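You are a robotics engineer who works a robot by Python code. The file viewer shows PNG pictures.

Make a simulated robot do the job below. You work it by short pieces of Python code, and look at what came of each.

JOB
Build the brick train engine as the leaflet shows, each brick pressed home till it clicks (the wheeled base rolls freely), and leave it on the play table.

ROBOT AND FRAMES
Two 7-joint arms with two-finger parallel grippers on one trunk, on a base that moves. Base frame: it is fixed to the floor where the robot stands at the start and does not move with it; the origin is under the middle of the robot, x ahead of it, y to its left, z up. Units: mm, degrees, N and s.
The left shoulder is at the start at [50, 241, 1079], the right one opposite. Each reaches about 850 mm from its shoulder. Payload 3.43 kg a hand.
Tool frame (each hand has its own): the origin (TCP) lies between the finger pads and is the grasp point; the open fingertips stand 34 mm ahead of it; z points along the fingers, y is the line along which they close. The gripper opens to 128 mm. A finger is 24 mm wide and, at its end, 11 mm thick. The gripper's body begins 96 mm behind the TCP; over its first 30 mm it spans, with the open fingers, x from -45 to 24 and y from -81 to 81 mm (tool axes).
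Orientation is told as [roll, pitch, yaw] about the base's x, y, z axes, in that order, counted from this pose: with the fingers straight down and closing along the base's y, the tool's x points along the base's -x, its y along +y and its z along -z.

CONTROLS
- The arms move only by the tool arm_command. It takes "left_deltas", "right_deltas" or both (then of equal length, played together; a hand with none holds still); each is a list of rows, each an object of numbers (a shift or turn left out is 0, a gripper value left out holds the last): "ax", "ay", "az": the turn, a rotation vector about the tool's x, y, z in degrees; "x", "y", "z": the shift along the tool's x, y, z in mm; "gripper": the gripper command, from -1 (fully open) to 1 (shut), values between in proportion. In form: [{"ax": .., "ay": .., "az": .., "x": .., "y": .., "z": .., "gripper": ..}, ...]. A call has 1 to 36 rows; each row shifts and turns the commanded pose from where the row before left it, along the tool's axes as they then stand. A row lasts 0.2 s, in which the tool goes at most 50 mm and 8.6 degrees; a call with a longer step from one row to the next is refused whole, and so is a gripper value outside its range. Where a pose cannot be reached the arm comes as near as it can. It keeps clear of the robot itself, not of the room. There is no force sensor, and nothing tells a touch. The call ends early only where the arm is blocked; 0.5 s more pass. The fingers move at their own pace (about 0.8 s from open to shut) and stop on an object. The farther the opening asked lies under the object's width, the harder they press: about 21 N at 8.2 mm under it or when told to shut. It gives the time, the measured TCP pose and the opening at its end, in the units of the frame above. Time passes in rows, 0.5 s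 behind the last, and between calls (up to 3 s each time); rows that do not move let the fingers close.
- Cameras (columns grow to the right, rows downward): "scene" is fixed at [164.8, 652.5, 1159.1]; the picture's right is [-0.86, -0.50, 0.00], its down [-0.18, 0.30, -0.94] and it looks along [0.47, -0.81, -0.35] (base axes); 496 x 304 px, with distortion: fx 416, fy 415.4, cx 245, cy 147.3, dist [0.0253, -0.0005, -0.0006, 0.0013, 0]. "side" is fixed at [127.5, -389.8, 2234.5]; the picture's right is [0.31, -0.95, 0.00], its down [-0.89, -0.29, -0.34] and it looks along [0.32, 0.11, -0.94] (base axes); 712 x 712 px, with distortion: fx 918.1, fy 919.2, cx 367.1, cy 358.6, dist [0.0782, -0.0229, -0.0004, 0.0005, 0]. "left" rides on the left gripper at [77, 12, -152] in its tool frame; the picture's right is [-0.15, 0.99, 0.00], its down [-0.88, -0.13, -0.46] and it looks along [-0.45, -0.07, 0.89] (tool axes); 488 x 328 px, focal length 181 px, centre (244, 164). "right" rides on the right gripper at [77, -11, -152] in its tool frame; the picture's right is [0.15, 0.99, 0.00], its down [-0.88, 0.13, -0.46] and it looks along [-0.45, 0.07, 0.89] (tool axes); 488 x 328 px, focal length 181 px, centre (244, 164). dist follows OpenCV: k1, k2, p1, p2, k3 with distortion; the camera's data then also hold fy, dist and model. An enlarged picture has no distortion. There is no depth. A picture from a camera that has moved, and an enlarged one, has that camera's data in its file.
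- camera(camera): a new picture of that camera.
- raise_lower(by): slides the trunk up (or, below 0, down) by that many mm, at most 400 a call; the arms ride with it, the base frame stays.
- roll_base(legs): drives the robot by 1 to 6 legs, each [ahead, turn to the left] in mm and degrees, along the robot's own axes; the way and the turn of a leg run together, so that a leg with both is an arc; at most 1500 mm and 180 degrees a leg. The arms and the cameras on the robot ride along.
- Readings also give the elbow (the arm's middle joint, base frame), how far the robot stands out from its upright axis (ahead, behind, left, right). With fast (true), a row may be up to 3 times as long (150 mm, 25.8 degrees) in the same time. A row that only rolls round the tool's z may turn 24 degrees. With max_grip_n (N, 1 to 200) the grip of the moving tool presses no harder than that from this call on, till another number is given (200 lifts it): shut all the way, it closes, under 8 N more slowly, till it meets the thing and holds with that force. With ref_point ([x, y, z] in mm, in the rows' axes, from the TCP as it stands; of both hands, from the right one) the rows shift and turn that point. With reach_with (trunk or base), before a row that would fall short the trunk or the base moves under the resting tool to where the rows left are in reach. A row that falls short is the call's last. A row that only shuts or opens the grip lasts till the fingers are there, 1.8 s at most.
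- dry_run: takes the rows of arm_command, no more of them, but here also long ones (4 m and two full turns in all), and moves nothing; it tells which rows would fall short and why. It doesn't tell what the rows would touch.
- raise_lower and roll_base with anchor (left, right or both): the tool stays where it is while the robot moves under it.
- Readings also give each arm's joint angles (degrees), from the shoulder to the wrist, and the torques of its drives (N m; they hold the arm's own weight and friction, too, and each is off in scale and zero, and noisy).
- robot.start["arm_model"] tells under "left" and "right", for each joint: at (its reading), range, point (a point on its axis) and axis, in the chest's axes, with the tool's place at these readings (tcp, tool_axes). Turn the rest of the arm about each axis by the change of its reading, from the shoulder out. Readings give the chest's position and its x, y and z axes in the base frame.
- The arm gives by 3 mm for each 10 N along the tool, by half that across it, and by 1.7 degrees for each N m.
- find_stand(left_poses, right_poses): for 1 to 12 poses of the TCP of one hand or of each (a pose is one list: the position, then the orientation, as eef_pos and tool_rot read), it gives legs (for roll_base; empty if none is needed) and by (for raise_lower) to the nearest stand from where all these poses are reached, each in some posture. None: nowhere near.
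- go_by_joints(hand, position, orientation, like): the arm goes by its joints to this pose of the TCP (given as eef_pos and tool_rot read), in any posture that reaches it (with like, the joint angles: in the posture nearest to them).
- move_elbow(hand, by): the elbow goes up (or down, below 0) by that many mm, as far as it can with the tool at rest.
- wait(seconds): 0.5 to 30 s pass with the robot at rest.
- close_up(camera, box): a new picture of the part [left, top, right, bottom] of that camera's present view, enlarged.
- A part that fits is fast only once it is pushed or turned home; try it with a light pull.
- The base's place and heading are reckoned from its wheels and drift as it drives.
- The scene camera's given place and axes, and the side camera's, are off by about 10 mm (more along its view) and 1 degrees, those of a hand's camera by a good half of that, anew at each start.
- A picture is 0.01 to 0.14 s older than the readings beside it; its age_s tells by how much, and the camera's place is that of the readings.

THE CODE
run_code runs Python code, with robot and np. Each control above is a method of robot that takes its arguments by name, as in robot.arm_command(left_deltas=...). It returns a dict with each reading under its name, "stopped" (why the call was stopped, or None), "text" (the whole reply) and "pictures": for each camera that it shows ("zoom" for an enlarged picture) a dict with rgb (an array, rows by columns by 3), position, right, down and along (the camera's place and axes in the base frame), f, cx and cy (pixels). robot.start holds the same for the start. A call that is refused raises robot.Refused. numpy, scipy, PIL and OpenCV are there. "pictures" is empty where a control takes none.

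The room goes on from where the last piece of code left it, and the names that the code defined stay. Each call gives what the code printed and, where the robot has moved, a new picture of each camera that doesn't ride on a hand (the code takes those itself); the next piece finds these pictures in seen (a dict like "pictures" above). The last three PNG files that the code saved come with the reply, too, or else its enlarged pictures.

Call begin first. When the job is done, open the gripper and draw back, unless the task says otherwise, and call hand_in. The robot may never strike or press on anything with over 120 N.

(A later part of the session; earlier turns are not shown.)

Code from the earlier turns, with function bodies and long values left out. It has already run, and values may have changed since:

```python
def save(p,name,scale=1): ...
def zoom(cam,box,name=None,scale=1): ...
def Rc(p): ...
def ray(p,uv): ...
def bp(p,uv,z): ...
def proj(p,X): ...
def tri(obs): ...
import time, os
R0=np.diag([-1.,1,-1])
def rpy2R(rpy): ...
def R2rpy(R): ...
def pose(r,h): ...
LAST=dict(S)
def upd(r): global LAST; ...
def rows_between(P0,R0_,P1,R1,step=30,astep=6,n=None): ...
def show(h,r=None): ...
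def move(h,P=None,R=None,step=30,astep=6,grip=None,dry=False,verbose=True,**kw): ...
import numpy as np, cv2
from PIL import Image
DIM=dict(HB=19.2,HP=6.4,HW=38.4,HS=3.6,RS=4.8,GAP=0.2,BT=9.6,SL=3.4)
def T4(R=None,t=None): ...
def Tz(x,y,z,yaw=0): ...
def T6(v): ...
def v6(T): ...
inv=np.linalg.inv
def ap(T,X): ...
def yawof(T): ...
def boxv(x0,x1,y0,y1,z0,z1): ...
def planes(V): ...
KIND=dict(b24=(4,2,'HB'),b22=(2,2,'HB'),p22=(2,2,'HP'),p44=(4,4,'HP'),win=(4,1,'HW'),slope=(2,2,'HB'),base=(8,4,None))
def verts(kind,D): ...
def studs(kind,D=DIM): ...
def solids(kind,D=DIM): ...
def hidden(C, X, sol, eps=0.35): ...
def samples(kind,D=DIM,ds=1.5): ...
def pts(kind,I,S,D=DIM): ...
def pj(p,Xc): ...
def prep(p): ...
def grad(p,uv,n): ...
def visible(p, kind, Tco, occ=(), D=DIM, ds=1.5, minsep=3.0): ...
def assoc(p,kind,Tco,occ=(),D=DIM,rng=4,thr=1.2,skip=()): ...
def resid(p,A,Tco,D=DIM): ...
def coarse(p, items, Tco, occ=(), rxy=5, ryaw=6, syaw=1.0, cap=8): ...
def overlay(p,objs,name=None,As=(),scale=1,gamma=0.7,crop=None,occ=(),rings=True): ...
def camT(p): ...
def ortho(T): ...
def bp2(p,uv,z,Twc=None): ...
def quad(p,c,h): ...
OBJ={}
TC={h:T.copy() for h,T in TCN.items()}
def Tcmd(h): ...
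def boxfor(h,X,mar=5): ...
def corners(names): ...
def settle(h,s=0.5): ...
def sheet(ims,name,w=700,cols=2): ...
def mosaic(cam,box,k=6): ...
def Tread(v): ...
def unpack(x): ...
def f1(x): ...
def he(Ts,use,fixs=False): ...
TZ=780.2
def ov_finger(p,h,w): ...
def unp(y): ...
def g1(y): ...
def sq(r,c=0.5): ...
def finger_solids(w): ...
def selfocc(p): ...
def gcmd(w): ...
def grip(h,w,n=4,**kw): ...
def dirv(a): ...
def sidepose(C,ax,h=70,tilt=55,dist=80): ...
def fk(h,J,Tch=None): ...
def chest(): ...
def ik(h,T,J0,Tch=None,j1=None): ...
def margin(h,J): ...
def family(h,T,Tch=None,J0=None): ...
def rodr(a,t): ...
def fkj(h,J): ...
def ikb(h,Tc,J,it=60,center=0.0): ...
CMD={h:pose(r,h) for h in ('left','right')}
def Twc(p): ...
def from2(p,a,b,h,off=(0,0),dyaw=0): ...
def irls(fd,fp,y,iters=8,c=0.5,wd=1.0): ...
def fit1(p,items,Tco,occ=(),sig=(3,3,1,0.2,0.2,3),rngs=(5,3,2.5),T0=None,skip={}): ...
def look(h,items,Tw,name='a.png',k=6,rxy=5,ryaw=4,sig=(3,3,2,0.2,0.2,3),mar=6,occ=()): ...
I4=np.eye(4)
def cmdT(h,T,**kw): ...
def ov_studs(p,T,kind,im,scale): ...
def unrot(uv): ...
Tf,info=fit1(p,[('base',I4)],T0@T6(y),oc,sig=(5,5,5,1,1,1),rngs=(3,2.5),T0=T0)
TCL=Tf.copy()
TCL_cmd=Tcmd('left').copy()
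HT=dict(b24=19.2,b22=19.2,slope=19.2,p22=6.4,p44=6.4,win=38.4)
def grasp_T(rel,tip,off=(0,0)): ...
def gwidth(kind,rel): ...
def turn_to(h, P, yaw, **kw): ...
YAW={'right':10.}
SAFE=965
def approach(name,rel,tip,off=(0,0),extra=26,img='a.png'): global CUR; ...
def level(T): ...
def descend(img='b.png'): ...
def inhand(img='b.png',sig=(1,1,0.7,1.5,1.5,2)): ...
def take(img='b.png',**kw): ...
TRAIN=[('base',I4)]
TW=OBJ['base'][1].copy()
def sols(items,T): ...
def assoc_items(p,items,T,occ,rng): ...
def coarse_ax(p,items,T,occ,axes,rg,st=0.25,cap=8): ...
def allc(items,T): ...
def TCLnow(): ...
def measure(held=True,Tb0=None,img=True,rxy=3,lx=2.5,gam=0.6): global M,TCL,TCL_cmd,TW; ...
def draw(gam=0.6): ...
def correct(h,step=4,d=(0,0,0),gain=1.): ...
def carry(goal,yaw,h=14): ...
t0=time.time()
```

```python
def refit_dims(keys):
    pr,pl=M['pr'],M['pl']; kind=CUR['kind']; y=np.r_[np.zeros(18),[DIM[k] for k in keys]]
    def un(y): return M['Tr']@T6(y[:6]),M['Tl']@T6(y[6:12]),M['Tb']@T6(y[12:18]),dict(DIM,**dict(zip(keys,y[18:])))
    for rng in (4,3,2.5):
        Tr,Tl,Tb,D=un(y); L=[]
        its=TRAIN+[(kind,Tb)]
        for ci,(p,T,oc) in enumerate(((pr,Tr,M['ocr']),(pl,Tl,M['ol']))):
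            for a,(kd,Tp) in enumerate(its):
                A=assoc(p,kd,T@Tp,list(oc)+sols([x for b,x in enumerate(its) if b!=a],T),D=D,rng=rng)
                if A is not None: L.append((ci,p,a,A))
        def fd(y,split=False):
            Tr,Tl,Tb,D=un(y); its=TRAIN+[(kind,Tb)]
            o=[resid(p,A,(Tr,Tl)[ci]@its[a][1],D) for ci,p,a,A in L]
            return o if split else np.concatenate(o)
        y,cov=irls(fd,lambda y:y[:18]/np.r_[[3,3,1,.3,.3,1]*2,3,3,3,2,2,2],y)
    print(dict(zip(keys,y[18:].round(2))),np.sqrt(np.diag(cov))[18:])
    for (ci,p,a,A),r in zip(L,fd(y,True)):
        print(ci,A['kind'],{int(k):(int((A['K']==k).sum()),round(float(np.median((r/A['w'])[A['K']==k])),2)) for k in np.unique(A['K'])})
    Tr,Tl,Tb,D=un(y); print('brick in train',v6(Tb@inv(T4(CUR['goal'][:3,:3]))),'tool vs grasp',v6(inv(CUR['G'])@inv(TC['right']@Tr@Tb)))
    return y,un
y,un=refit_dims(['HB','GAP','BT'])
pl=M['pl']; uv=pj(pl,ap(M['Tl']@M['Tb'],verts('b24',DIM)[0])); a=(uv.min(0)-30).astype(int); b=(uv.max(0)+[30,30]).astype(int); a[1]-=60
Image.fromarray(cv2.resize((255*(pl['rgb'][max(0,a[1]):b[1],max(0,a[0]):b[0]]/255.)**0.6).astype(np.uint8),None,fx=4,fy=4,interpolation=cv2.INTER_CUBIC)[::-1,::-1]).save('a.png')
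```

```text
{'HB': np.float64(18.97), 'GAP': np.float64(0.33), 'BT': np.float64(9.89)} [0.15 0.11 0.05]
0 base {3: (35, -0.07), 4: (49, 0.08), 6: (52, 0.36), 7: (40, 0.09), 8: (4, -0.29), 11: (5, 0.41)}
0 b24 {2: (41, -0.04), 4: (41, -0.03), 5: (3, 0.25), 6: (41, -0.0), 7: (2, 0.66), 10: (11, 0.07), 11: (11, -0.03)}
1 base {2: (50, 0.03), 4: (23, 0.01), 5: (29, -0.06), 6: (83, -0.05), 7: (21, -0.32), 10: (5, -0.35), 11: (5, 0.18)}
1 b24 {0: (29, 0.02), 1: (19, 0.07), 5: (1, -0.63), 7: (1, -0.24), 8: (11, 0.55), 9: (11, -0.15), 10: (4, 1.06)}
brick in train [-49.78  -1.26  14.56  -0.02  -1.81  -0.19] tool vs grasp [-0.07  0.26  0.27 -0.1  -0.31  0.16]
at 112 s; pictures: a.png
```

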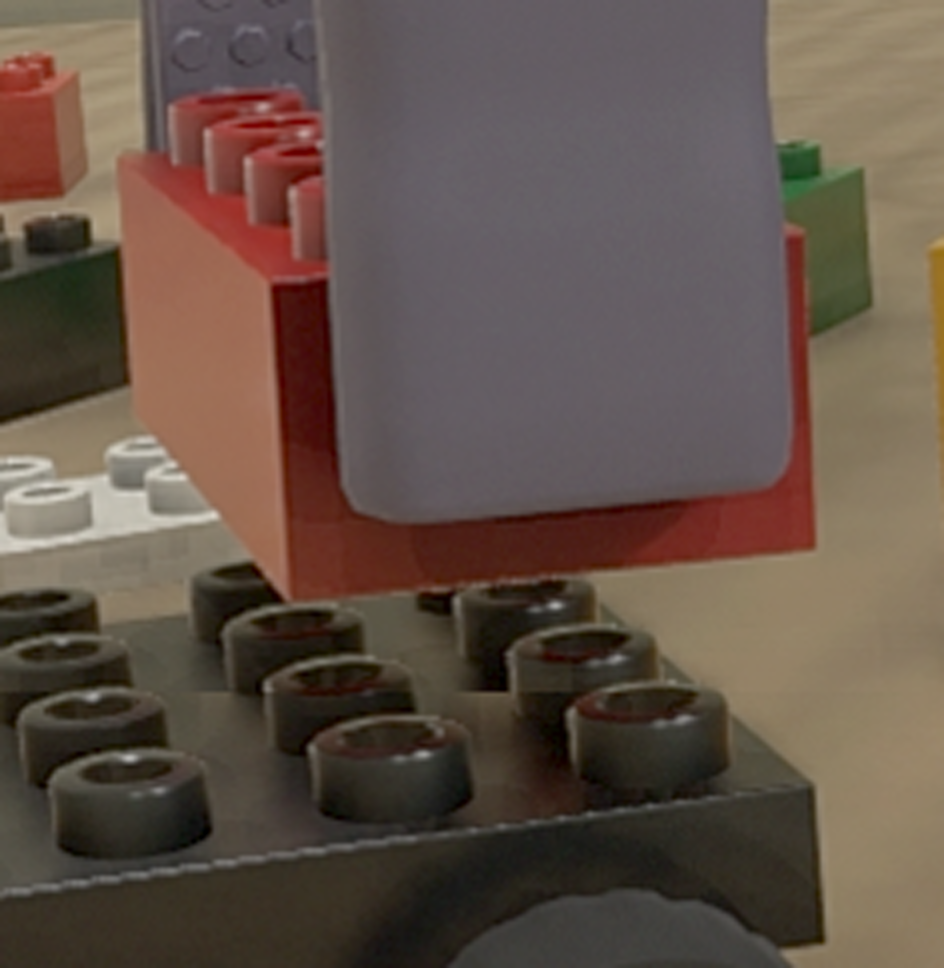

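```python
DIM.update(HB=19.0,GAP=0.35,BT=9.8,HP=6.25,HW=38.25)
Tr,Tl,Tb,D=un(y); M.update(Tr=Tr,Tl=Tl,Tb=Tb); CUR['Tf']=Tr@Tb; TCL=Tl
CUR['goal']=Tz(-48,0,0.15,90)
correct(6); e=measure(img=False)
correct(5,step=2); e=measure()
```

```text
right t 113.3 pos [530.2  -4.2 858.3] rot [ 0.  -0.4 41.4] w 62.6 err [-0.68 -0.13  0.38] [ 0.26 -0.3  -0.35] J [  86.    9. -102.  105.  -98.   79. -101.] elb [ 659. -271. 1151.]
fit [(184, 0.66), (201, 0.91), (136, 0.78), (66, 0.65)] train [567.87  27.75 813.75] 41.62 dR [ 2.29 -0.27  1.75 -0.13  0.41 -0.24] dL [ 0.08  0.05 -0.03 -0.02 -0.   -0.08]
  slip in hand [-0.07 -0.38 -1.23  1.42 -0.23  0.14]
  BRICK-GOAL (train axes) xyz [-1.03  0.73  3.09] rot [0.27 0.91 0.09] sd [0.13 0.06 0.11 0.19 0.22 0.11]
right t 114.4 pos [530.4  -4.6 859.9] rot [-0.1 -0.7 41.5] w 62.6 err [-1.13 -0.41  0.1 ] [-0.02  0.27 -0.17] J [  86.    9. -102.  106.  -98.   79. -101.] elb [ 659. -271. 1155.]
fit [(176, 0.54), (205, 0.91), (136, 0.56), (67, 0.66)] train [568.14  28.46 813.03] 42.21 dR [ 0.68  0.35  1.03 -0.23  0.41  0.59] dL [-0.02  0.06  0.01  0.    0.01  0.03]
  slip in hand [-0.06 -0.2  -0.57  0.25 -0.53 -0.01]
  BRICK-GOAL (train axes) xyz [-1.43  0.31  4.84] rot [ 0.8   0.87 -0.42] sd [0.12 0.06 0.1  0.21 0.2  0.11]
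at 114 s; pictures: scene, side, m.png
```

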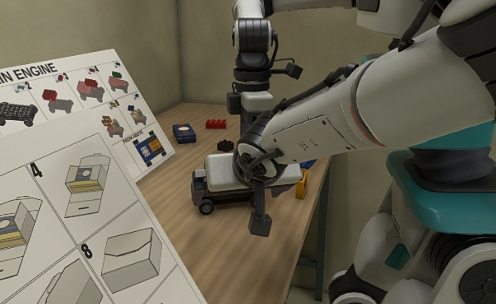

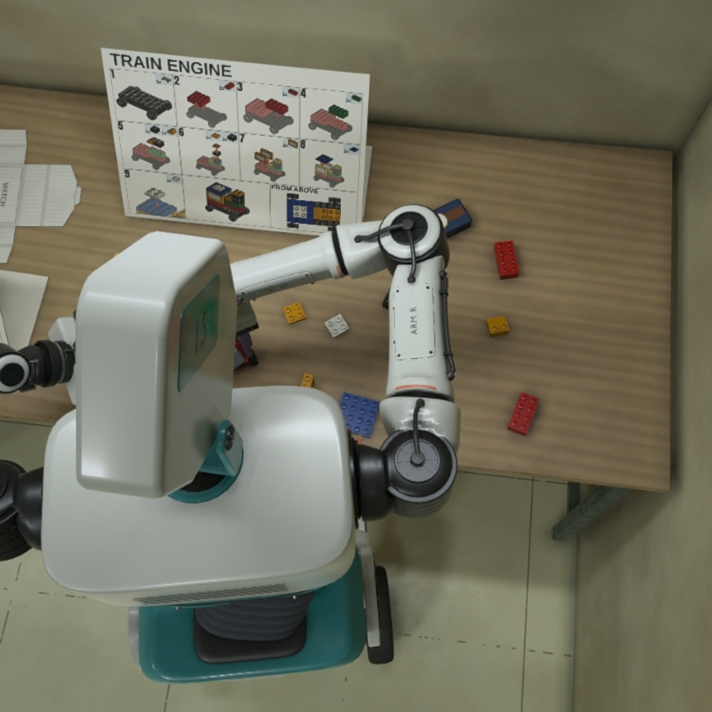

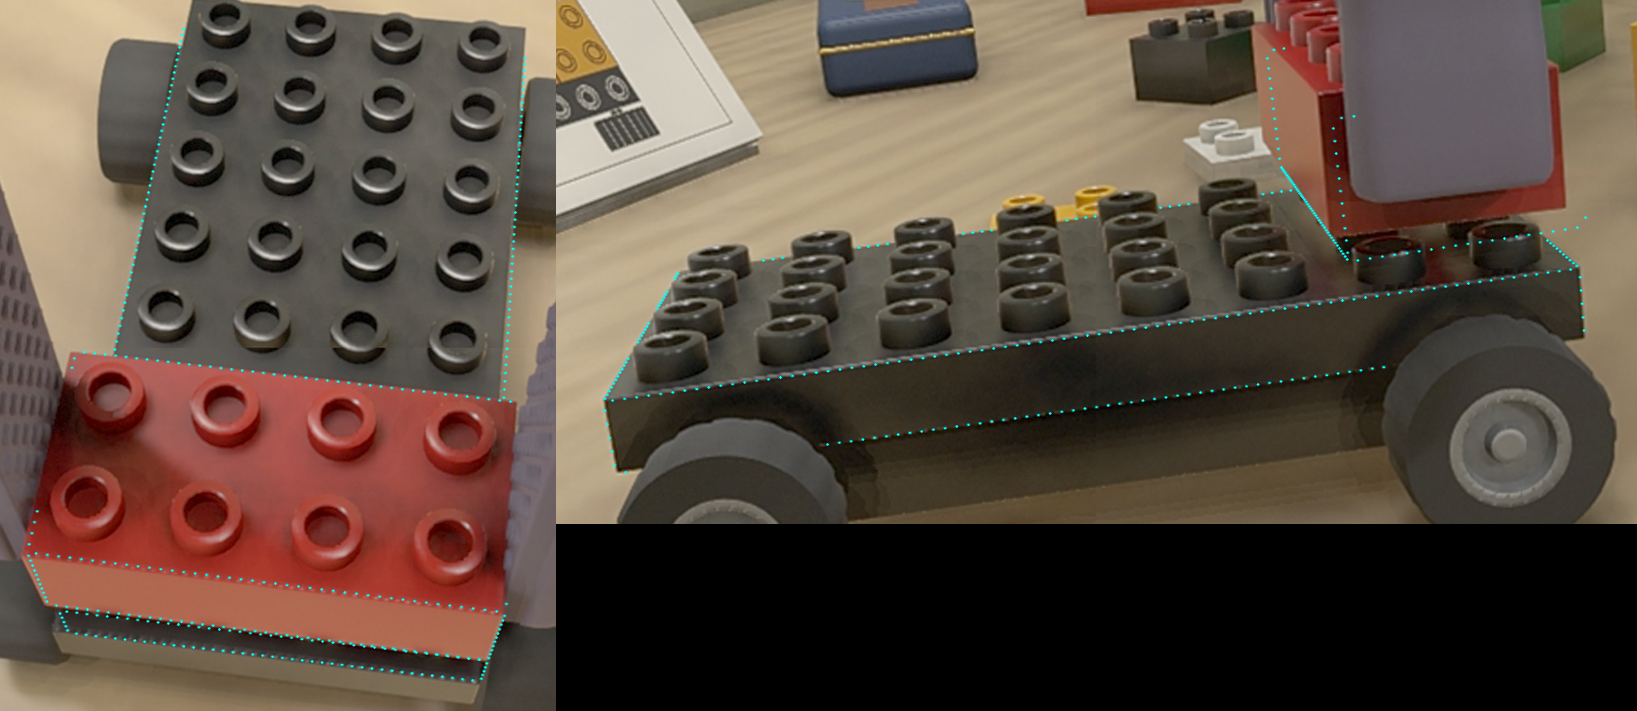

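```python
Tf_good=Tr@Tb if False else None
DIM.update(RI=3.0,HS=3.8,RS=4.65)
def feats(kind,C,D=DIM,ds=1.5,st=True):
    I,S,K=samples(kind,D,ds); X,d=pts(kind,I,S,D); own=np.zeros(len(X),bool)
    if not st: return X,d,K,own
    Xs=[X];Ds=[d];Ks=[K]
    s=studs(kind,D); v=C-s; el=np.arctan2(v[:,2]-D['HS'],np.hypot(v[:,0],v[:,1])); az=np.arctan2(v[:,1],v[:,0])
    def circ(m,ang,r,z,k):
        if not m.any(): return
        a=(az[m][:,None]+np.radians(ang)[None]); c=np.stack([np.cos(a),np.sin(a),0*a],2)
        Xs.append((s[m][:,None]+c*r+[0,0,z]).reshape(-1,3)); Ds.append(np.stack([-c[...,1],c[...,0],0*a],2).reshape(-1,3)); Ks.append(np.full(a.size,k))
    hi=el>np.radians(35)
    circ(hi,np.arange(0,360,36),D['RI'],D['HS']-D.get('DI',0.2),100)
    circ(hi,np.array([100,130,160,200,230,260]),D['RS'],D['HS']-D.get('DO',0.4),101)
    circ(hi,np.array([-70,-35,0,35,70]),D['RS'],0.05,102)
    lo=~hi
    if lo.any():
        for sg in (-90,90):
            for z in (1.2,2.4):
                a=az[lo]+np.radians(sg); Xs.append(s[lo]+np.c_[np.cos(a),np.sin(a),0*a]*D['RS']+[0,0,z]); Ds.append(np.tile([0,0,1.],(lo.sum(),1))); Ks.append(np.full(lo.sum(),103))
    X=np.concatenate(Xs); K=np.concatenate(Ks); return X,np.concatenate(Ds),K,K>=100
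_SC={}
def solids(kind,D=DIM):
    key=(kind,tuple(D.values()))
    if key in _SC: return _SC[key]
    out=[planes(verts(kind,D)[0])]
    a=np.arange(8)*np.pi/4; n=np.c_[np.cos(a),np.sin(a),0*a]
    for s in studs(kind,D):
        out.append(np.r_[np.c_[n,-(n@s)-D['RS']-0.3],[[0,0,1,-s[2]-D['HS']-0.3],[0,0,-1,s[2]]]])
    if kind=='base':
        a=np.arange(12)*np.pi/6; n=np.c_[np.cos(a),0*a,np.sin(a)]
        for x in (-1,1):
            for y in (-1,1):
                c=np.array([x*D['WX'],y*D['WY'],D['WZ']])
                out.append(np.r_[np.c_[n,-(n@c)-D['WR']],[[0,1,0,-c[1]-7.5],[0,-1,0,c[1]-7.5]]])
    _SC[key]=out; return out
def inside(X,E): return (X@E[:,:3].T+E[:,3]<0).all(1)
def vis(p,kind,Tco,occ=(),D=DIM,minsep=3.0,st=True):
    C=inv(Tco)[:3,3]; X,d,K,isst=feats(kind,C,D,st=st); idx=np.arange(len(X)); Xc=ap(Tco,X); ok=np.ones(len(X),bool)
    for E in solids(kind,D): ok&=~(hidden(C,X,[E])&~(isst&inside(X,E)))
    for To,sol in occ:
        Ti=inv(To); m=ok.copy(); ok[m]=~hidden(Ti[:3,3],ap(Ti,Xc[m]),sol)
    uv=pj(p,Xc); t=pj(p,ap(Tco,X+0.5*d))-uv; L=np.linalg.norm(t,axis=1,keepdims=True); t=t/L
    H,W=p['rgb'].shape[:2]
    ok&=(uv[:,0]>6)&(uv[:,1]>6)&(uv[:,0]<W-6)&(uv[:,1]<H-6)&(L[:,0]>0.12*p['f']/Xc[:,2])&(Xc[:,2]>5)
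    n=np.c_[-t[:,1],t[:,0]]; idx,X,K,uv,n=idx[ok],X[ok],K[ok],uv[ok],n[ok]
    if minsep and len(uv):
        dd=uv[:,None]-uv[None]; dn=np.abs((dd*n[:,None]).sum(2)); dl=np.linalg.norm(dd,axis=2)
        g=~((dn<minsep)&(dl<minsep+6)&(K[:,None]!=K[None])&(K[None]<100)&(np.abs(n@n.T)>0.9)).any(1)
        idx,X,K,uv,n=idx[g],X[g],K[g],uv[g],n[g]
    return idx,X,K,uv,n,C
def visible(p,kind,Tco,occ=(),D=DIM,ds=1.5,minsep=3.0,st=True):
    idx,X,K,uv,n,C=vis(p,kind,Tco,occ,D,minsep,st); return X,None,K,uv,n
_pts=pts
def pts(kind,I,S,D=DIM): return (I,None) if S is None else _pts(kind,I,S,D)
def assoc(p,kind,Tco,occ=(),D=DIM,rng=4,thr=1.2,skip=()):
    idx,X,K,uv,n,C=vis(p,kind,Tco,occ,D)
    if len(uv)==0: return None
    o=np.arange(-rng,rng+0.01,0.25); t=np.c_[n[:,1],-n[:,0]]*np.where(K>=100,0.6,1)[:,None]; g=0
    for a in (-2,0,2): g=g+grad(p,uv[:,None]+o[None,:,None]*n[:,None]+a*t[:,None],n[:,None])/3
    m=np.linalg.norm(g,axis=2)
    pk=np.zeros_like(m,bool); pk[:,1:-1]=(m[:,1:-1]>=m[:,:-2])&(m[:,1:-1]>m[:,2:])
    sc=m*pk*np.exp(-0.5*(o/(0.8*rng))**2); j=sc.argmax(1); mm=m[np.arange(len(j)),j]; ok=(sc.max(1)>0)&(mm>thr)
    w=np.exp(-0.5*((o[None]-o[j][:,None])/1.0)**2)*np.clip(m-0.5*mm[:,None],0,None)
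    q=uv+((w*o).sum(1)/(w.sum(1)+1e-9))[:,None]*n
    return dict(idx=idx[ok],X=X[ok],C=C,K=K[ok],q=q[ok],n=n[ok],w=np.clip(mm[ok]/6,0.3,1)*np.where(K[ok]>=100,0.6,1),kind=kind,nvis=len(ok))
def resid(p,A,Tco,D=None):
    X=A['X'] if D is None else feats(A['kind'],A['C'],D)[0][A['idx']]
    return ((pj(p,ap(Tco,X))-A['q'])*A['n']).sum(1)*A['w']
def overlay(p,objs,name=None,As=(),scale=1,gamma=0.7,crop=None,occ=(),rings=True):
    im=(255*(p['rgb']/255.)**gamma).astype(np.uint8)
    im=cv2.resize(im,None,fx=scale,fy=scale,interpolation=cv2.INTER_CUBIC); al=[]
    for a,(kind,T) in enumerate(objs):
        oc=list(occ)+[(T2,solids(k2)) for b,(k2,T2) in enumerate(objs) if b!=a]
        X,_,K,uv,n=visible(p,kind,T,oc,minsep=0); al.append(uv)
        for (u,v),k in zip((uv+0.5)*scale-0.5,K): cv2.circle(im,(int(u*16),int(v*16)),12,(0,255,255) if k<100 else (255,255,0),-1,cv2.LINE_AA,4)
    if crop is not None:
        al=np.concatenate(al)*scale; a=np.maximum(al.min(0)-crop,0).astype(int); b=(al.max(0)+crop).astype(int); im=im[a[1]:b[1],a[0]:b[0]]
    if name: Image.fromarray(im).save(name)
    return im
CUR['Tf']=inv(TC['right'])@inv(CUR['G']@T6([-0.07,0.26,0.27,-0.1,-0.31,0.16])); TW=Tz(566,26.4,812.5,41.87)
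def coarse_z(p,items,T,occ,rxy,zs=(-1.5,0,1.5)):
    return max((coarse(p,items,T@T4(t=[0,0,z]),occ,rxy=rxy,ryaw=0.6,syaw=0.6) for z in zs),key=lambda o:o[1][0])
t0=time.time(); e=measure(); print(time.time()-t0)
y,un=refit_dims(['HB','GAP','BT','RS','RI','HS'])
```

```text
fit [(539, 0.82), (315, 0.9), (317, 0.9), (97, 0.86)] train [565.69  26.74 811.83] 41.82 dR [-0.    0.46 -0.67 -0.07 -0.08 -0.05] dL [-0.08  0.23  0.05 -0.   -0.04  0.07]
  slip in hand [-0.03  0.11  0.2   0.07  0.17 -0.05]
  BRICK-GOAL (train axes) xyz [ 0.9  -0.27  8.45] rot [-0.3  -0.24 -0.21] sd [0.09 0.04 0.08 0.13 0.14 0.07]
3.0786983966827393
{'HB': np.float64(19.12), 'GAP': np.float64(0.42), 'BT': np.float64(9.9), 'RS': np.float64(4.66), 'RI': np.float64(2.93), 'HS': np.float64(4.27)} [0.12 0.05 0.05 0.03 0.03 0.09]
0 base {3: (41, -0.01), 4: (48, 0.29), 6: (49, 0.21), 7: (41, 0.01), 8: (4, -0.74), 11: (5, 0.29), 100: (134, 0.05), 101: (86, -0.38), 102: (104, 0.04)}
0 b24 {2: (41, 0.01), 4: (41, -0.06), 5: (3, 0.46), 6: (41, 0.02), 7: (2, 0.3), 10: (11, 0.13), 11: (11, -0.24), 100: (79, -0.09), 101: (48, -0.22), 102: (39, -0.34)}
1 base {2: (50, -0.01), 4: (24, 0.02), 5: (26, -0.04), 6: (83, -0.04), 7: (12, -0.32), 10: (5, -0.25), 11: (5, 0.28), 103: (93, 0.07)}
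1 b24 {0: (41, 0.01), 1: (19, -0.3), 4: (2, 0.1), 5: (1, -0.91), 7: (1, -0.68), 8: (11, 0.24), 9: (11, -0.13), 10: (2, 0.73), 103: (8, 1.09)}
brick in train [-47.07  -0.27   8.58  -0.29  -0.47  -0.21] tool vs grasp [-0.28  0.2   0.43 -0.24 -0.16  0.12]
at 114 s; pictures: m.png
```

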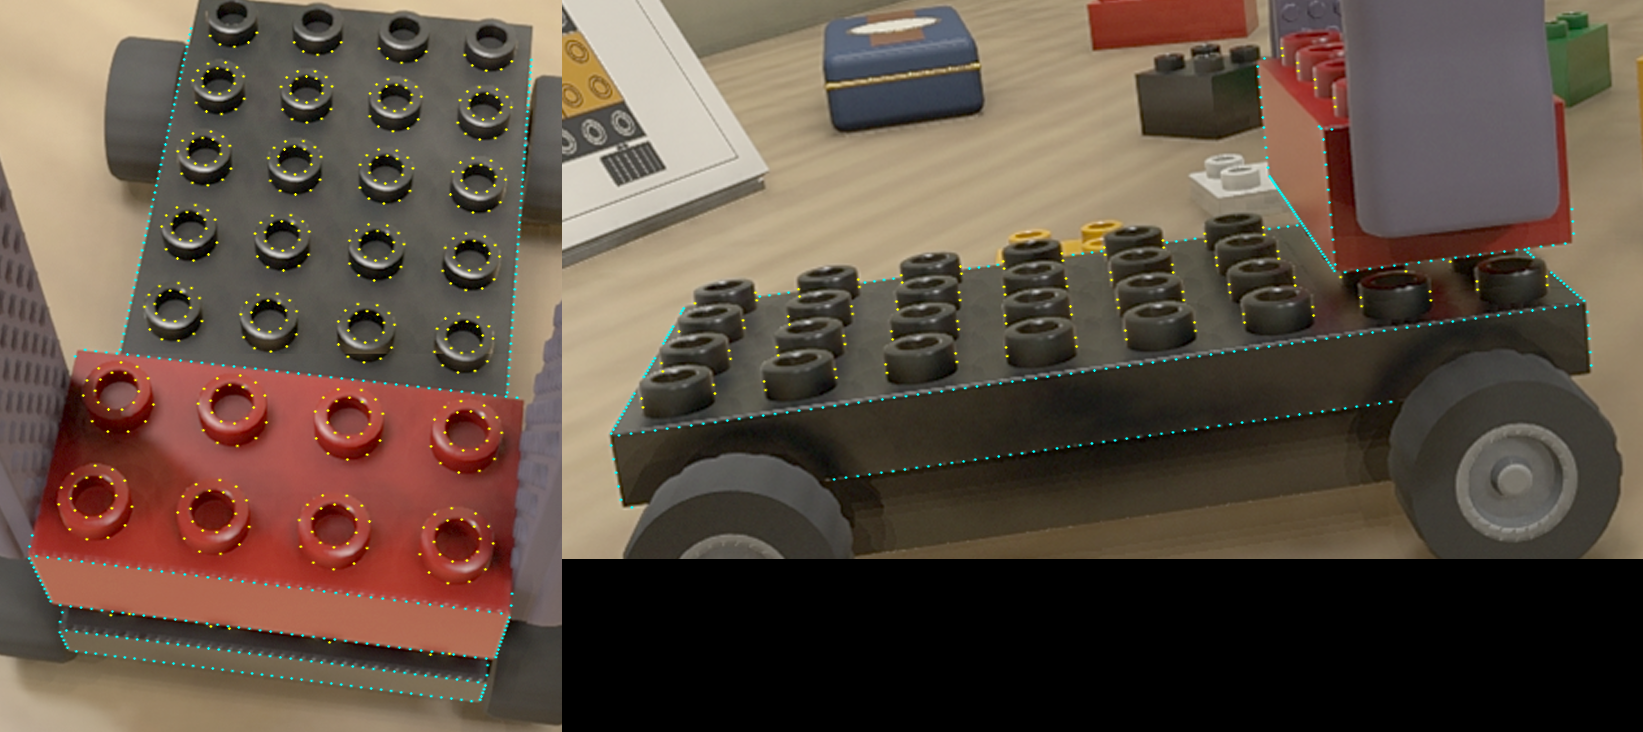

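```python
DIM.update(HB=19.1,GAP=0.4,BT=9.9,RS=4.66,RI=2.93,HS=4.3,HP=6.3,HW=38.3)
CUR['goal']=Tz(-48,0,0.1,90)
correct(6.2,step=2); e=measure(img=False)
if max(abs(e[:2]))>0.25 or max(abs(e[3:]))>0.4: correct(5.6,step=2); e=measure()
else: draw()
print(LAST['right_joint torques'])
```

```text
right t 115.8 pos [530.2  -5.4 857.5] rot [ 0.  -0.7 42. ] w 62.6 err [-0.76 -0.76  0.01] [-0.01 -0.04  0.12] J [  86.    9. -102.  106.  -98.   79. -101.] elb [ 661. -269. 1153.]
fit [(501, 0.94), (290, 0.89), (315, 0.98), (105, 0.93)] train [565.56  25.97 811.86] 41.84 dR [-0.61 -0.49 -0.64  0.02 -0.    0.02] dL [ 0.03 -0.06  0.02  0.01  0.01  0.02]
  slip in hand [-0.01 -0.04 -0.07 -0.25 -0.03  0.01]
  BRICK-GOAL (train axes) xyz [ 0.85 -0.15  5.94] rot [-0.26 -0.57  0.28] sd [0.08 0.04 0.08 0.12 0.14 0.07]
right t 116.9 pos [529.7  -5.6 857.5] rot [ 0.1 -0.2 41.6] w 62.6 err [-0.94 -0.63  0.35] [-0.08 -0.2   0.  ] J [  86.    9. -102.  105.  -98.   79. -101.] elb [ 661. -269. 1153.]
fit [(502, 0.95), (291, 0.92), (316, 0.98), (102, 0.83)] train [565.65  26.19 811.89] 41.93 dR [ 0.2   0.1  -0.61  0.01 -0.02  0.09] dL [-0.01  0.02  0.01  0.   -0.   -0.01]
  slip in hand [ 0.03  0.   -0.03  0.   -0.07  0.01]
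  BRICK-GOAL (train axes) xyz [-0.2   0.11  5.9 ] rot [-0.07 -0.05 -0.21] sd [0.09 0.04 0.08 0.12 0.14 0.07]
[12.53, -0.99, 5.76, 0.95, 0.04, 0.02, -0.03]
at 117 s; pictures: scene, side, m.png
```

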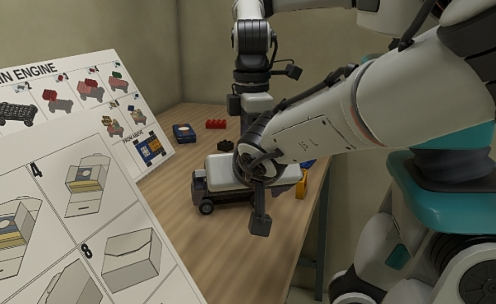

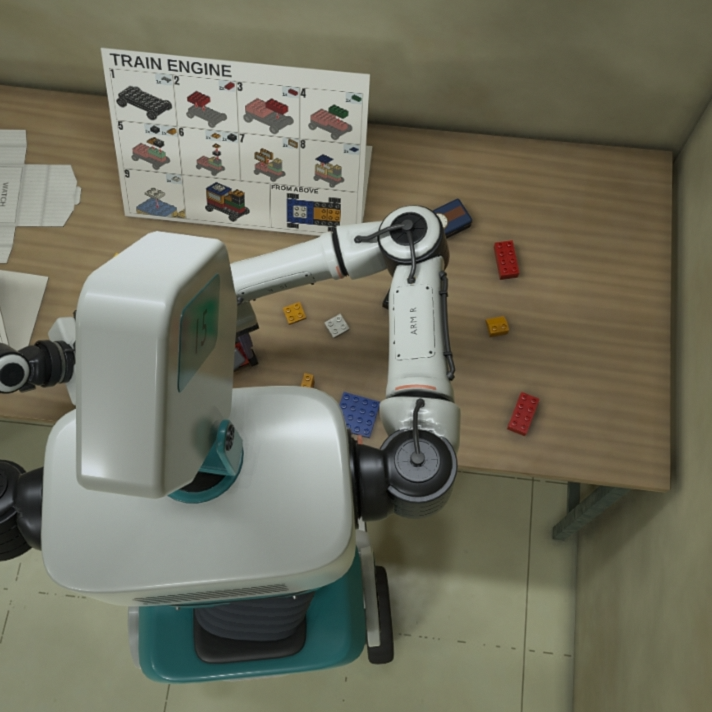

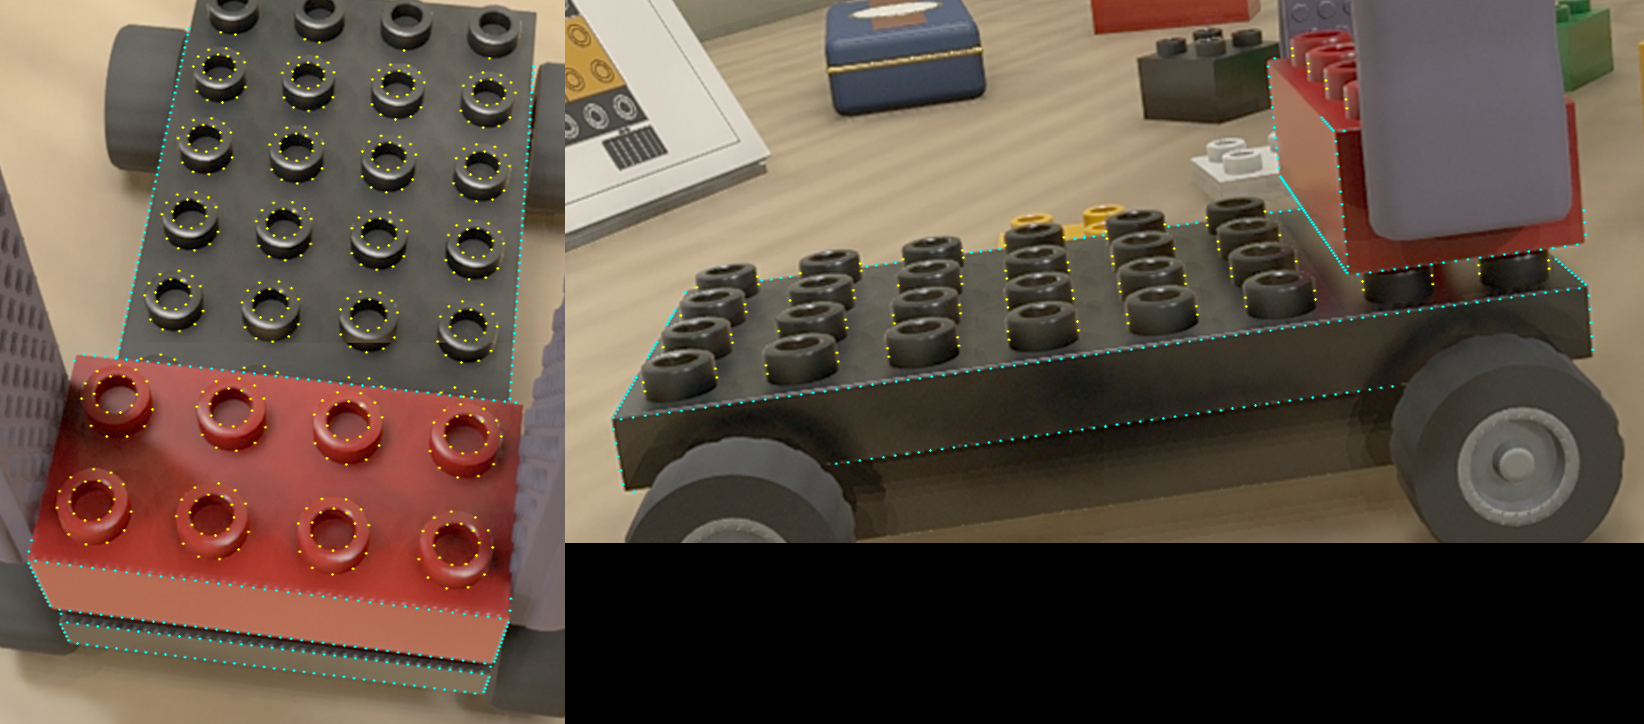

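```python
def down(d,step=1.0,meas=True,img=False):
    move('right',CMD['right'][0]-[0,0,d],step=step,verbose=False); settle('right',0.5); show('right'); print('  tq',LAST['right_joint torques'])
    if meas: return measure(img=img)
e=down(3)
e=down(3,img=True)
```

```text
right t 118.3 pos [530.3  -5.9 855. ] rot [ 0.  -0.3 41.6] w 62.6 err [-0.34 -0.93  0.85] [-0.09 -0.34  0.  ] J [  85.    9. -102.  105.  -98.   79. -101.] elb [ 663. -269. 1150.]
  tq [11.77, -0.89, 5.27, 1.0, 0.09, -0.13, -0.07]
fit [(503, 0.94), (284, 0.91), (313, 0.98), (106, 0.91)] train [566.26  25.88 811.54] 41.8 dR [ 0.24 -0.64 -0.96 -0.02 -0.07 -0.13] dL [-0.35  0.    0.    0.   -0.   -0.14]
  slip in hand [ 0.01 -0.02  0.02 -0.07 -0.02  0.02]
  BRICK-GOAL (train axes) xyz [-0.11 -0.05  3.81] rot [-0.12 -0.16 -0.05] sd [0.08 0.04 0.08 0.12 0.14 0.07]
right t 119.8 pos [530.2  -5.8 854.6] rot [ 0.  -0.4 41.4] w 62.6 err [-0.44 -0.83  3.45] [-0.02 -0.42 -0.2 ] J [  85.    9. -102.  105.  -98.   79. -101.] elb [ 660. -269. 1150.]
  tq [9.24, -1.26, 3.45, 0.81, 0.11, -0.41, -0.02]
fit [(505, 0.93), (281, 0.91), (318, 0.97), (105, 0.89)] train [566.32  25.89 811.48] 41.61 dR [ 0.06 -0.03 -1.02 -0.01 -0.03 -0.18] dL [ 0.37  0.05 -0.05 -0.    0.01 -0.01]
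  slip in hand [ 0.02 -0.02 -0.02 -0.03 -0.03  0.02]
  BRICK-GOAL (train axes) xyz [-0.08 -0.02  3.42] rot [-0.1  -0.33 -0.05] sd [0.08 0.04 0.08 0.12 0.14 0.07]
at 120 s; pictures: scene, side, m.png
```

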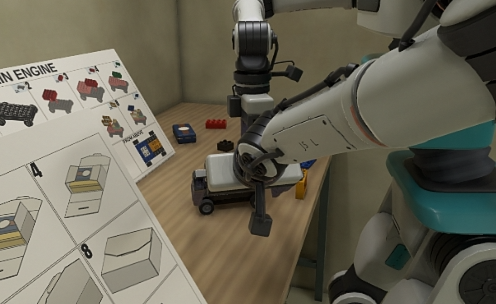

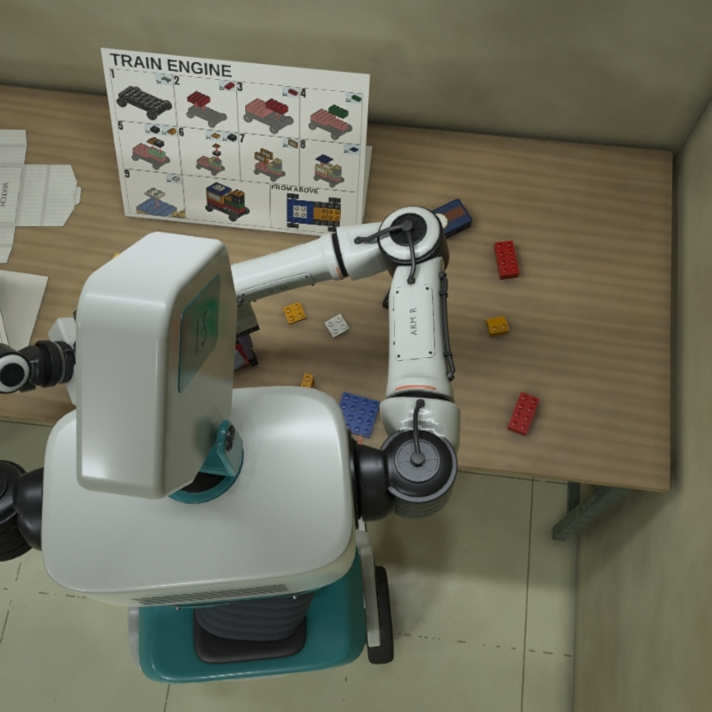

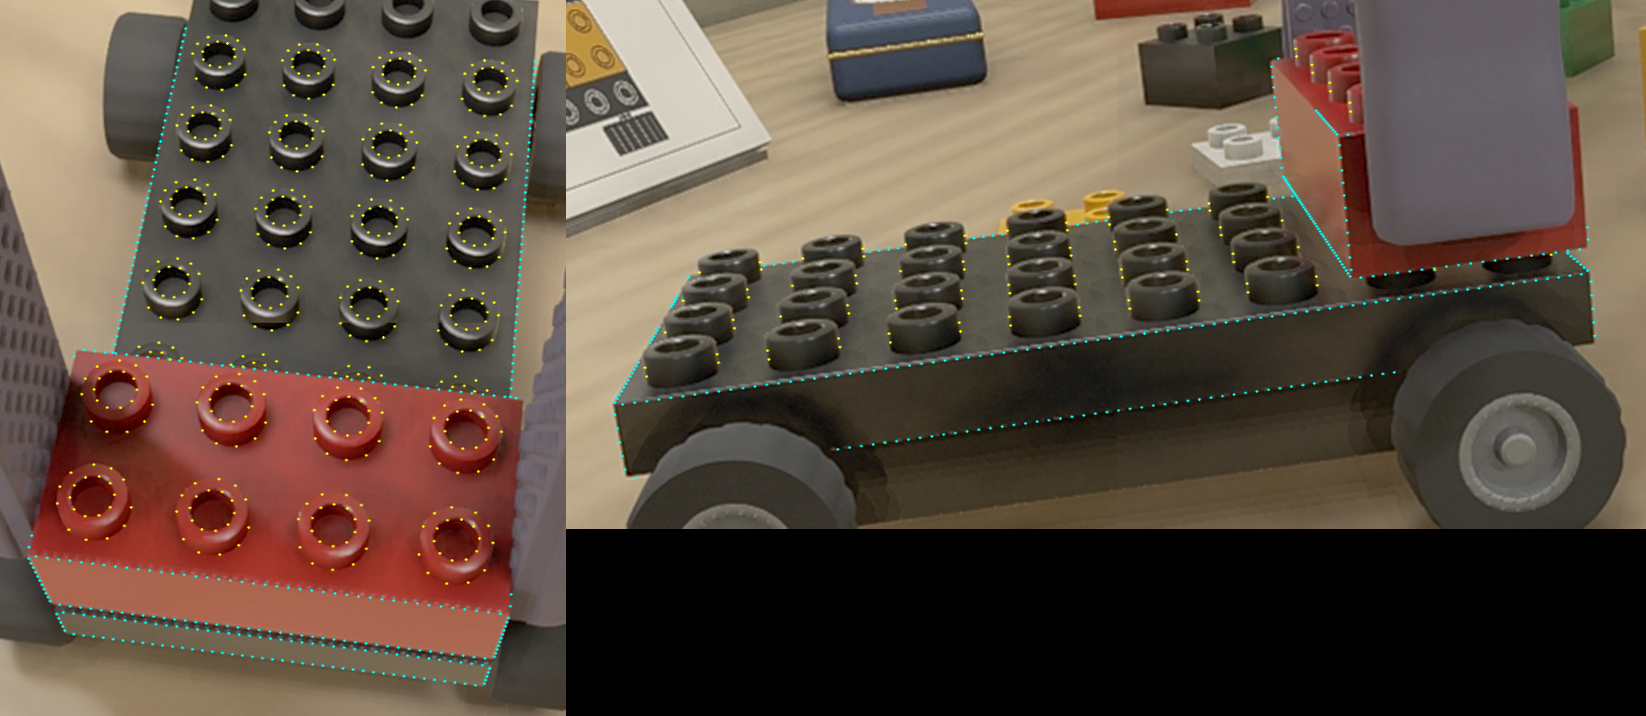

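```python
for i in range(3):
    e=down(2.5)
    if e[2]<0.4: break
draw()
```

```text
right t 121.0 pos [530.9  -5.2 854.5] rot [ 0.  -0.5 41.4] w 62.6 err [ 0.26 -0.23  5.85] [ 0.04 -0.49 -0.2 ] J [  85.    9. -102.  105.  -98.   79. -101.] elb [ 664. -271. 1152.]
  tq [8.96, -1.48, 2.6, 0.62, 0.09, -0.31, -0.04]
fit [(511, 0.93), (281, 0.91), (317, 0.99), (106, 0.86)] train [567.09  26.54 811.5 ] 41.59 dR [ 1.   -0.03 -1.   -0.02 -0.08 -0.02] dL [ 0.9  -0.07 -0.14  0.    0.01 -0.02]
  slip in hand [ 0.    0.   -0.    0.01 -0.    0.01]
  BRICK-GOAL (train axes) xyz [-0.09 -0.03  3.34] rot [-0.09 -0.37 -0.02] sd [0.08 0.04 0.08 0.12 0.14 0.07]
right t 122.4 pos [531.5  -4.3 855.1] rot [ 0.1 -0.4 41.4] w 62.6 err [0.86 0.67 8.95] [ 0.05 -0.35 -0.2 ] J [  85.    9. -102.  105.  -98.   79. -101.] elb [ 664. -271. 1152.]
  tq [6.9, -1.16, 0.85, 0.49, 0.2, -0.62, -0.06]
fit [(511, 0.94), (275, 0.9), (314, 0.98), (104, 0.88)] train [567.59  27.43 812.52] 41.6 dR [ 0.97  0.33  0.02  0.01 -0.08  0.01] dL [ 1.17  0.06 -0.06 -0.01  0.01  0.  ]
  slip in hand [-0.01 -0.    0.01 -0.04  0.02  0.01]
  BRICK-GOAL (train axes) xyz [-0.08 -0.02  2.93] rot [-0.03 -0.31 -0.02] sd [0.08 0.04 0.08 0.12 0.15 0.07]
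right t 123.6 pos [529.6  -4.  851.8] rot [ 0.3 -0.2 41.6] w 62.6 err [-1.04  0.97  8.15] [ 0.07 -0.07  0.  ] J [  85.    9. -102.  105.  -99.   79. -101.] elb [ 664. -271. 1145.]
  tq [7.09, -0.94, 0.99, 0.33, 0.06, -0.28, -0.06]
fit [(513, 0.95), (271, 0.93), (313, 0.95), (111, 0.83)] train [565.47  27.86 811.92] 41.77 dR [-1.3   1.73 -0.58  0.07  0.06  0.17] dL [-1.46  0.02  0.08  0.02 -0.14 -0.07]
  slip in hand [ 0.01 -0.14 -0.07 -0.21  0.06 -0.02]
  BRICK-GOAL (train axes) xyz [-0.01  0.02  0.04] rot [ 0.05 -0.46 -0.01] sd [0.08 0.05 0.08 0.12 0.15 0.07]
at 124 s; pictures: scene, side, m.png
```

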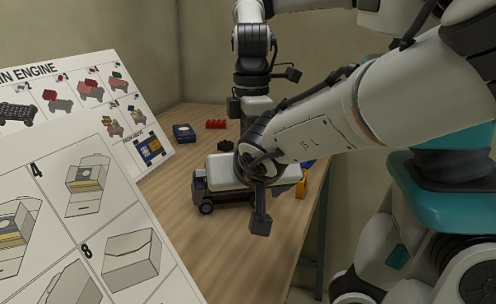

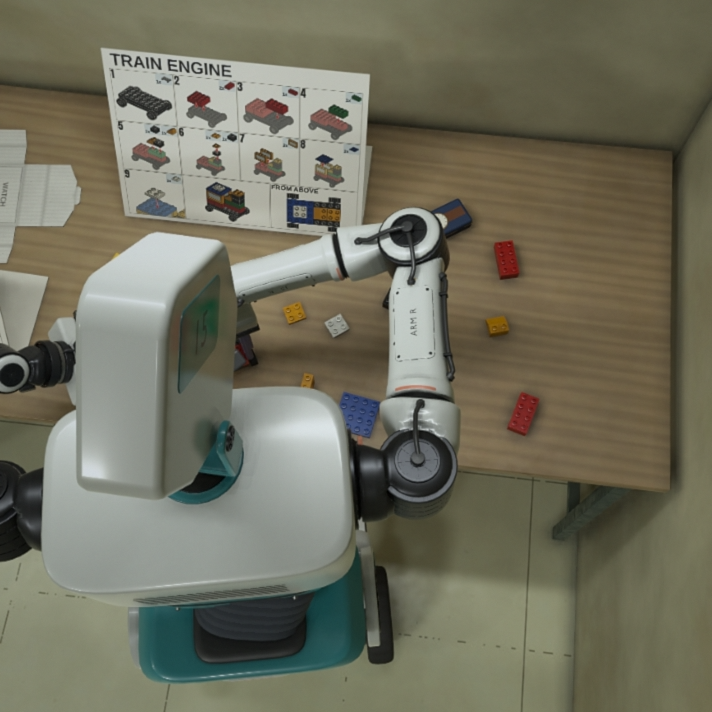

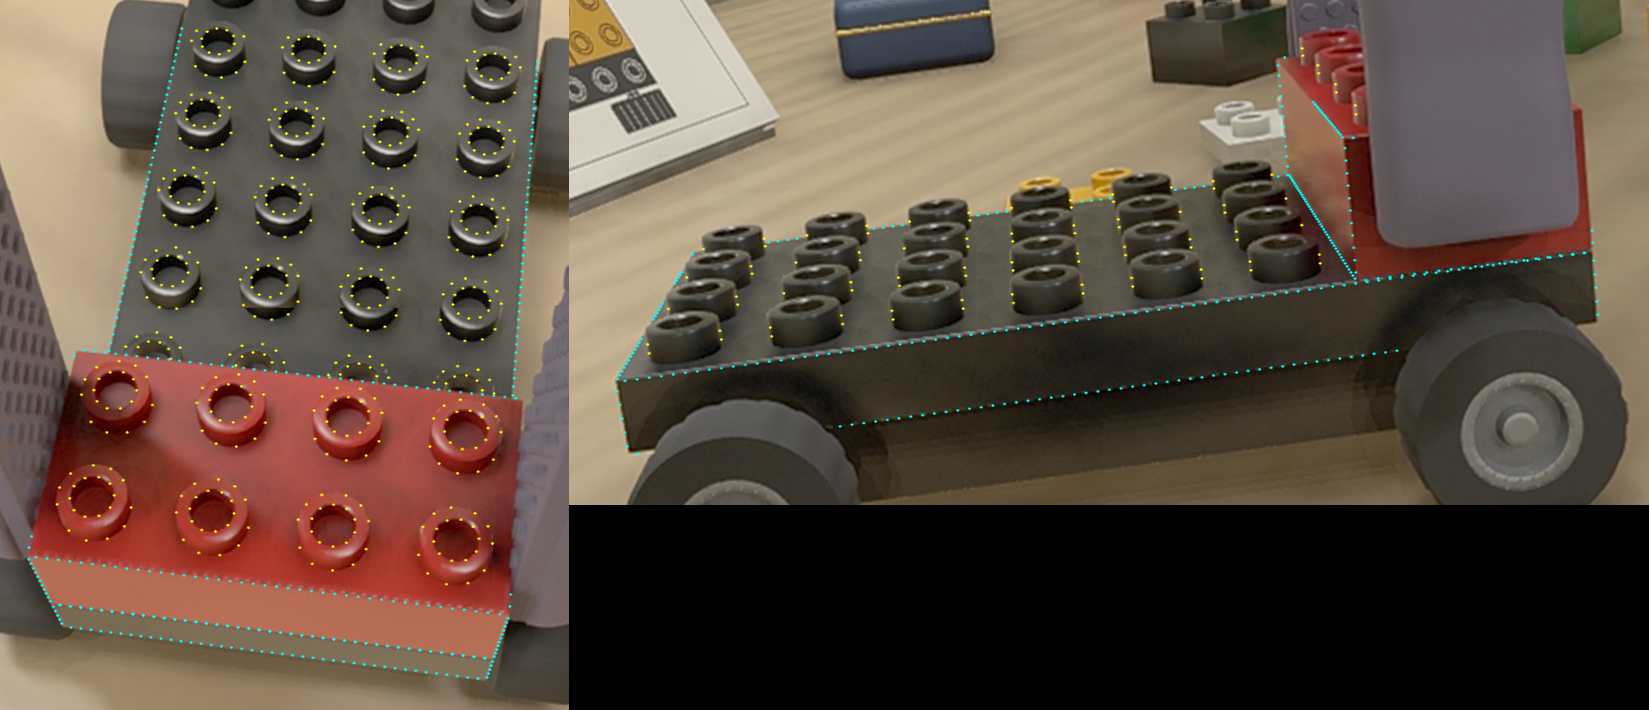

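```python
down(1.5,meas=False)
def unload(extra=0.3):
    dz=LAST['right_eef_pos'][2]-CMD['right'][0][2]
    move('right',CMD['right'][0]+[0,0,dz-extra],step=2,verbose=False); settle('right',0.5); show('right')
unload()
e=measure(img=False)
e=down(-2.5,img=True)
```

```text
right t 124.7 pos [532.4  -4.2 852.1] rot [ 0.1 -0.4 41.5] w 62.6 err [1.76 0.77 9.95] [ 0.05 -0.35 -0.1 ] J [  85.    9. -102.  105.  -99.   79. -101.] elb [ 664. -271. 1145.]
  tq [6.25, -1.92, -0.03, 0.47, 0.16, -0.66, -0.05]
right t 126.6 pos [529.7  -5.6 851. ] rot [ 0.2  0.2 41.5] w 62.6 err [-0.94 -0.63 -0.8 ] [-0.27  0.17 -0.1 ] J [  85.    9. -102.  105.  -98.   79. -101.] elb [ 663. -268. 1150.]
fit [(509, 0.93), (272, 0.92), (316, 0.96), (113, 0.83)] train [565.48  26.   810.75] 41.68 dR [-1.24 -1.4  -1.75  0.08  0.39 -0.09] dL [-1.53  0.66 -0.06  0.01  0.19  0.04]
  slip in hand [ 0.01 -0.02  0.01  0.   -0.04 -0.01]
  BRICK-GOAL (train axes) xyz [-0.02  0.02  0.15] rot [-0.03 -0.39 -0.03] sd [0.08 0.04 0.08 0.11 0.15 0.07]
right t 127.8 pos [531.1  -4.8 854.3] rot [ 0.2  0.2 41.5] w 62.6 err [ 0.46  0.17 -0.  ] [-0.27  0.17 -0.1 ] J [  85.    9. -102.  105.  -98.   79. -101.] elb [ 661. -272. 1150.]
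  tq [12.94, -0.98, 5.95, 0.92, -0.02, 0.0, -0.05]
fit [(506, 0.92), (267, 0.91), (318, 0.96), (105, 0.87)] train [566.9   26.85 813.95] 41.66 dR [ 1.63 -0.31  1.45  0.05  0.3  -0.02] dL [ 1.03 -0.24  1.83  0.05  0.07 -0.02]
  slip in hand [ 0.04 -0.02 -0.07  0.02 -0.08  0.02]
  BRICK-GOAL (train axes) xyz [-0.06  0.03  0.25] rot [ 0.08 -0.28  0.01] sd [0.09 0.04 0.08 0.12 0.14 0.07]
at 128 s; pictures: scene, side, m.png
```

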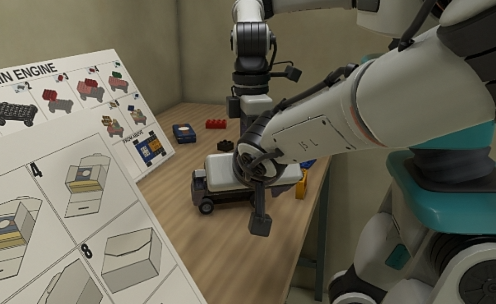

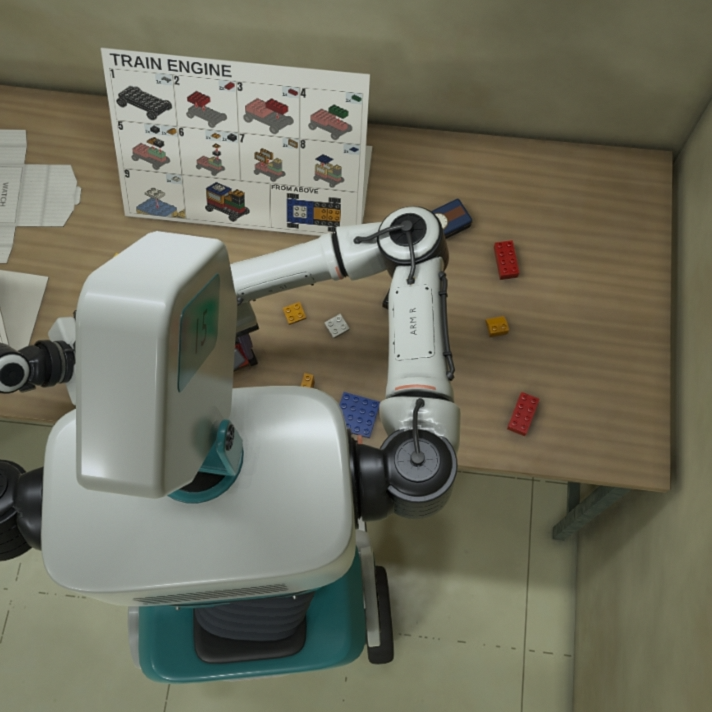

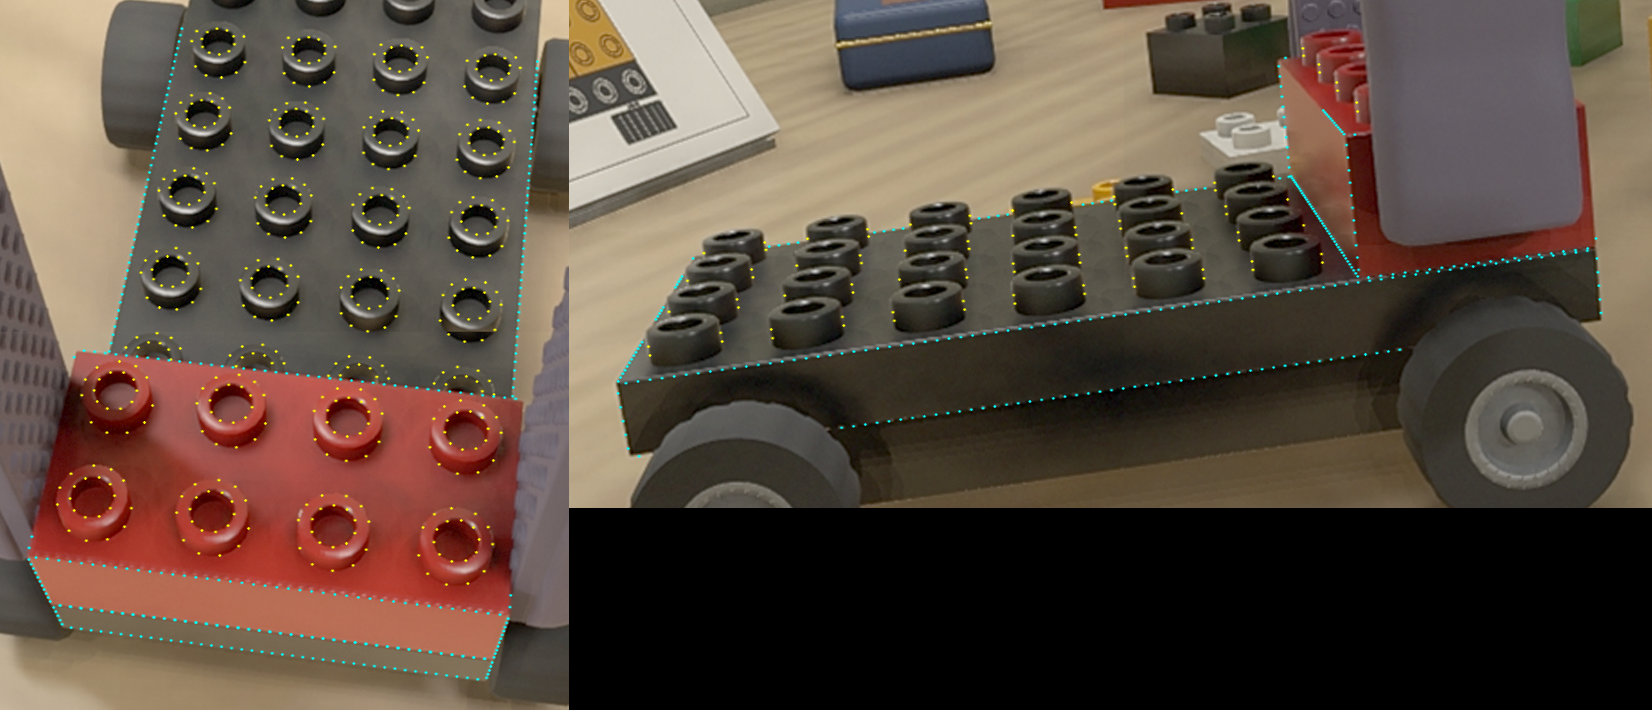

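```python
down(2.9,meas=False)
def release(extra=12,up=25,img=True,commit=True):
    grip('right',CUR['w']+extra)
    move('right',CMD['right'][0]+[0,0,up],step=6,verbose=False); settle('right',0.6); show('right')
    e=measure(held=False,Tb0=CUR['goal'],img=img)
    if commit and abs(e[2])<0.6 and max(abs(e[:2]))<0.7:
        TRAIN.append((CUR['kind'],CUR['goal'])); print('placed',CUR['name'],len(TRAIN)-1)
    return e
TW[2,3]=811.8
release()
YAW['right']=41.6
print(OBJ['red1'][1][:3,3],yawof(OBJ['red1'][1]))
```

```text
right t 129.0 pos [530.4  -5.5 852.9] rot [ 0.1  0.1 41.5] w 62.6 err [-0.24 -0.53  1.5 ] [-0.28  0.02 -0.1 ] J [  85.    9. -102.  105.  -98.   79. -101.] elb [ 663. -268. 1146.]
  tq [12.51, -0.62, 6.18, 0.95, 0.12, -0.03, -0.08]
right width 75.9
right t 131.7 pos [529.7  -6.7 876.6] rot [ 0.1  0.1 41.5] w 75.9 err [-0.94 -1.73  0.2 ] [-0.28  0.02 -0.1 ] J [  87.   10. -100.  107.  -96.   81. -101.] elb [ 665. -272. 1164.]
fit [(645, 0.93), (270, 0.91), (347, 0.92), (159, 0.8)] train [565.63  25.51 811.11] 41.66 dR [-1.84 -0.16 -0.69  0.01  0.34  0.  ] dL [-1.02 -0.62 -1.62 -0.06 -0.1  -0.11]
  BRICK-GOAL (train axes) xyz [-0.02 -0.01  0.09] rot [-0.1  -0.39 -0.04] sd [0.07 0.05 0.08 0.11 0.13 0.07]
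placed red2 1
[ 604.34 -492.14  780.2 ] -5.306746347405793
at 132 s; pictures: scene, side, m.png
```

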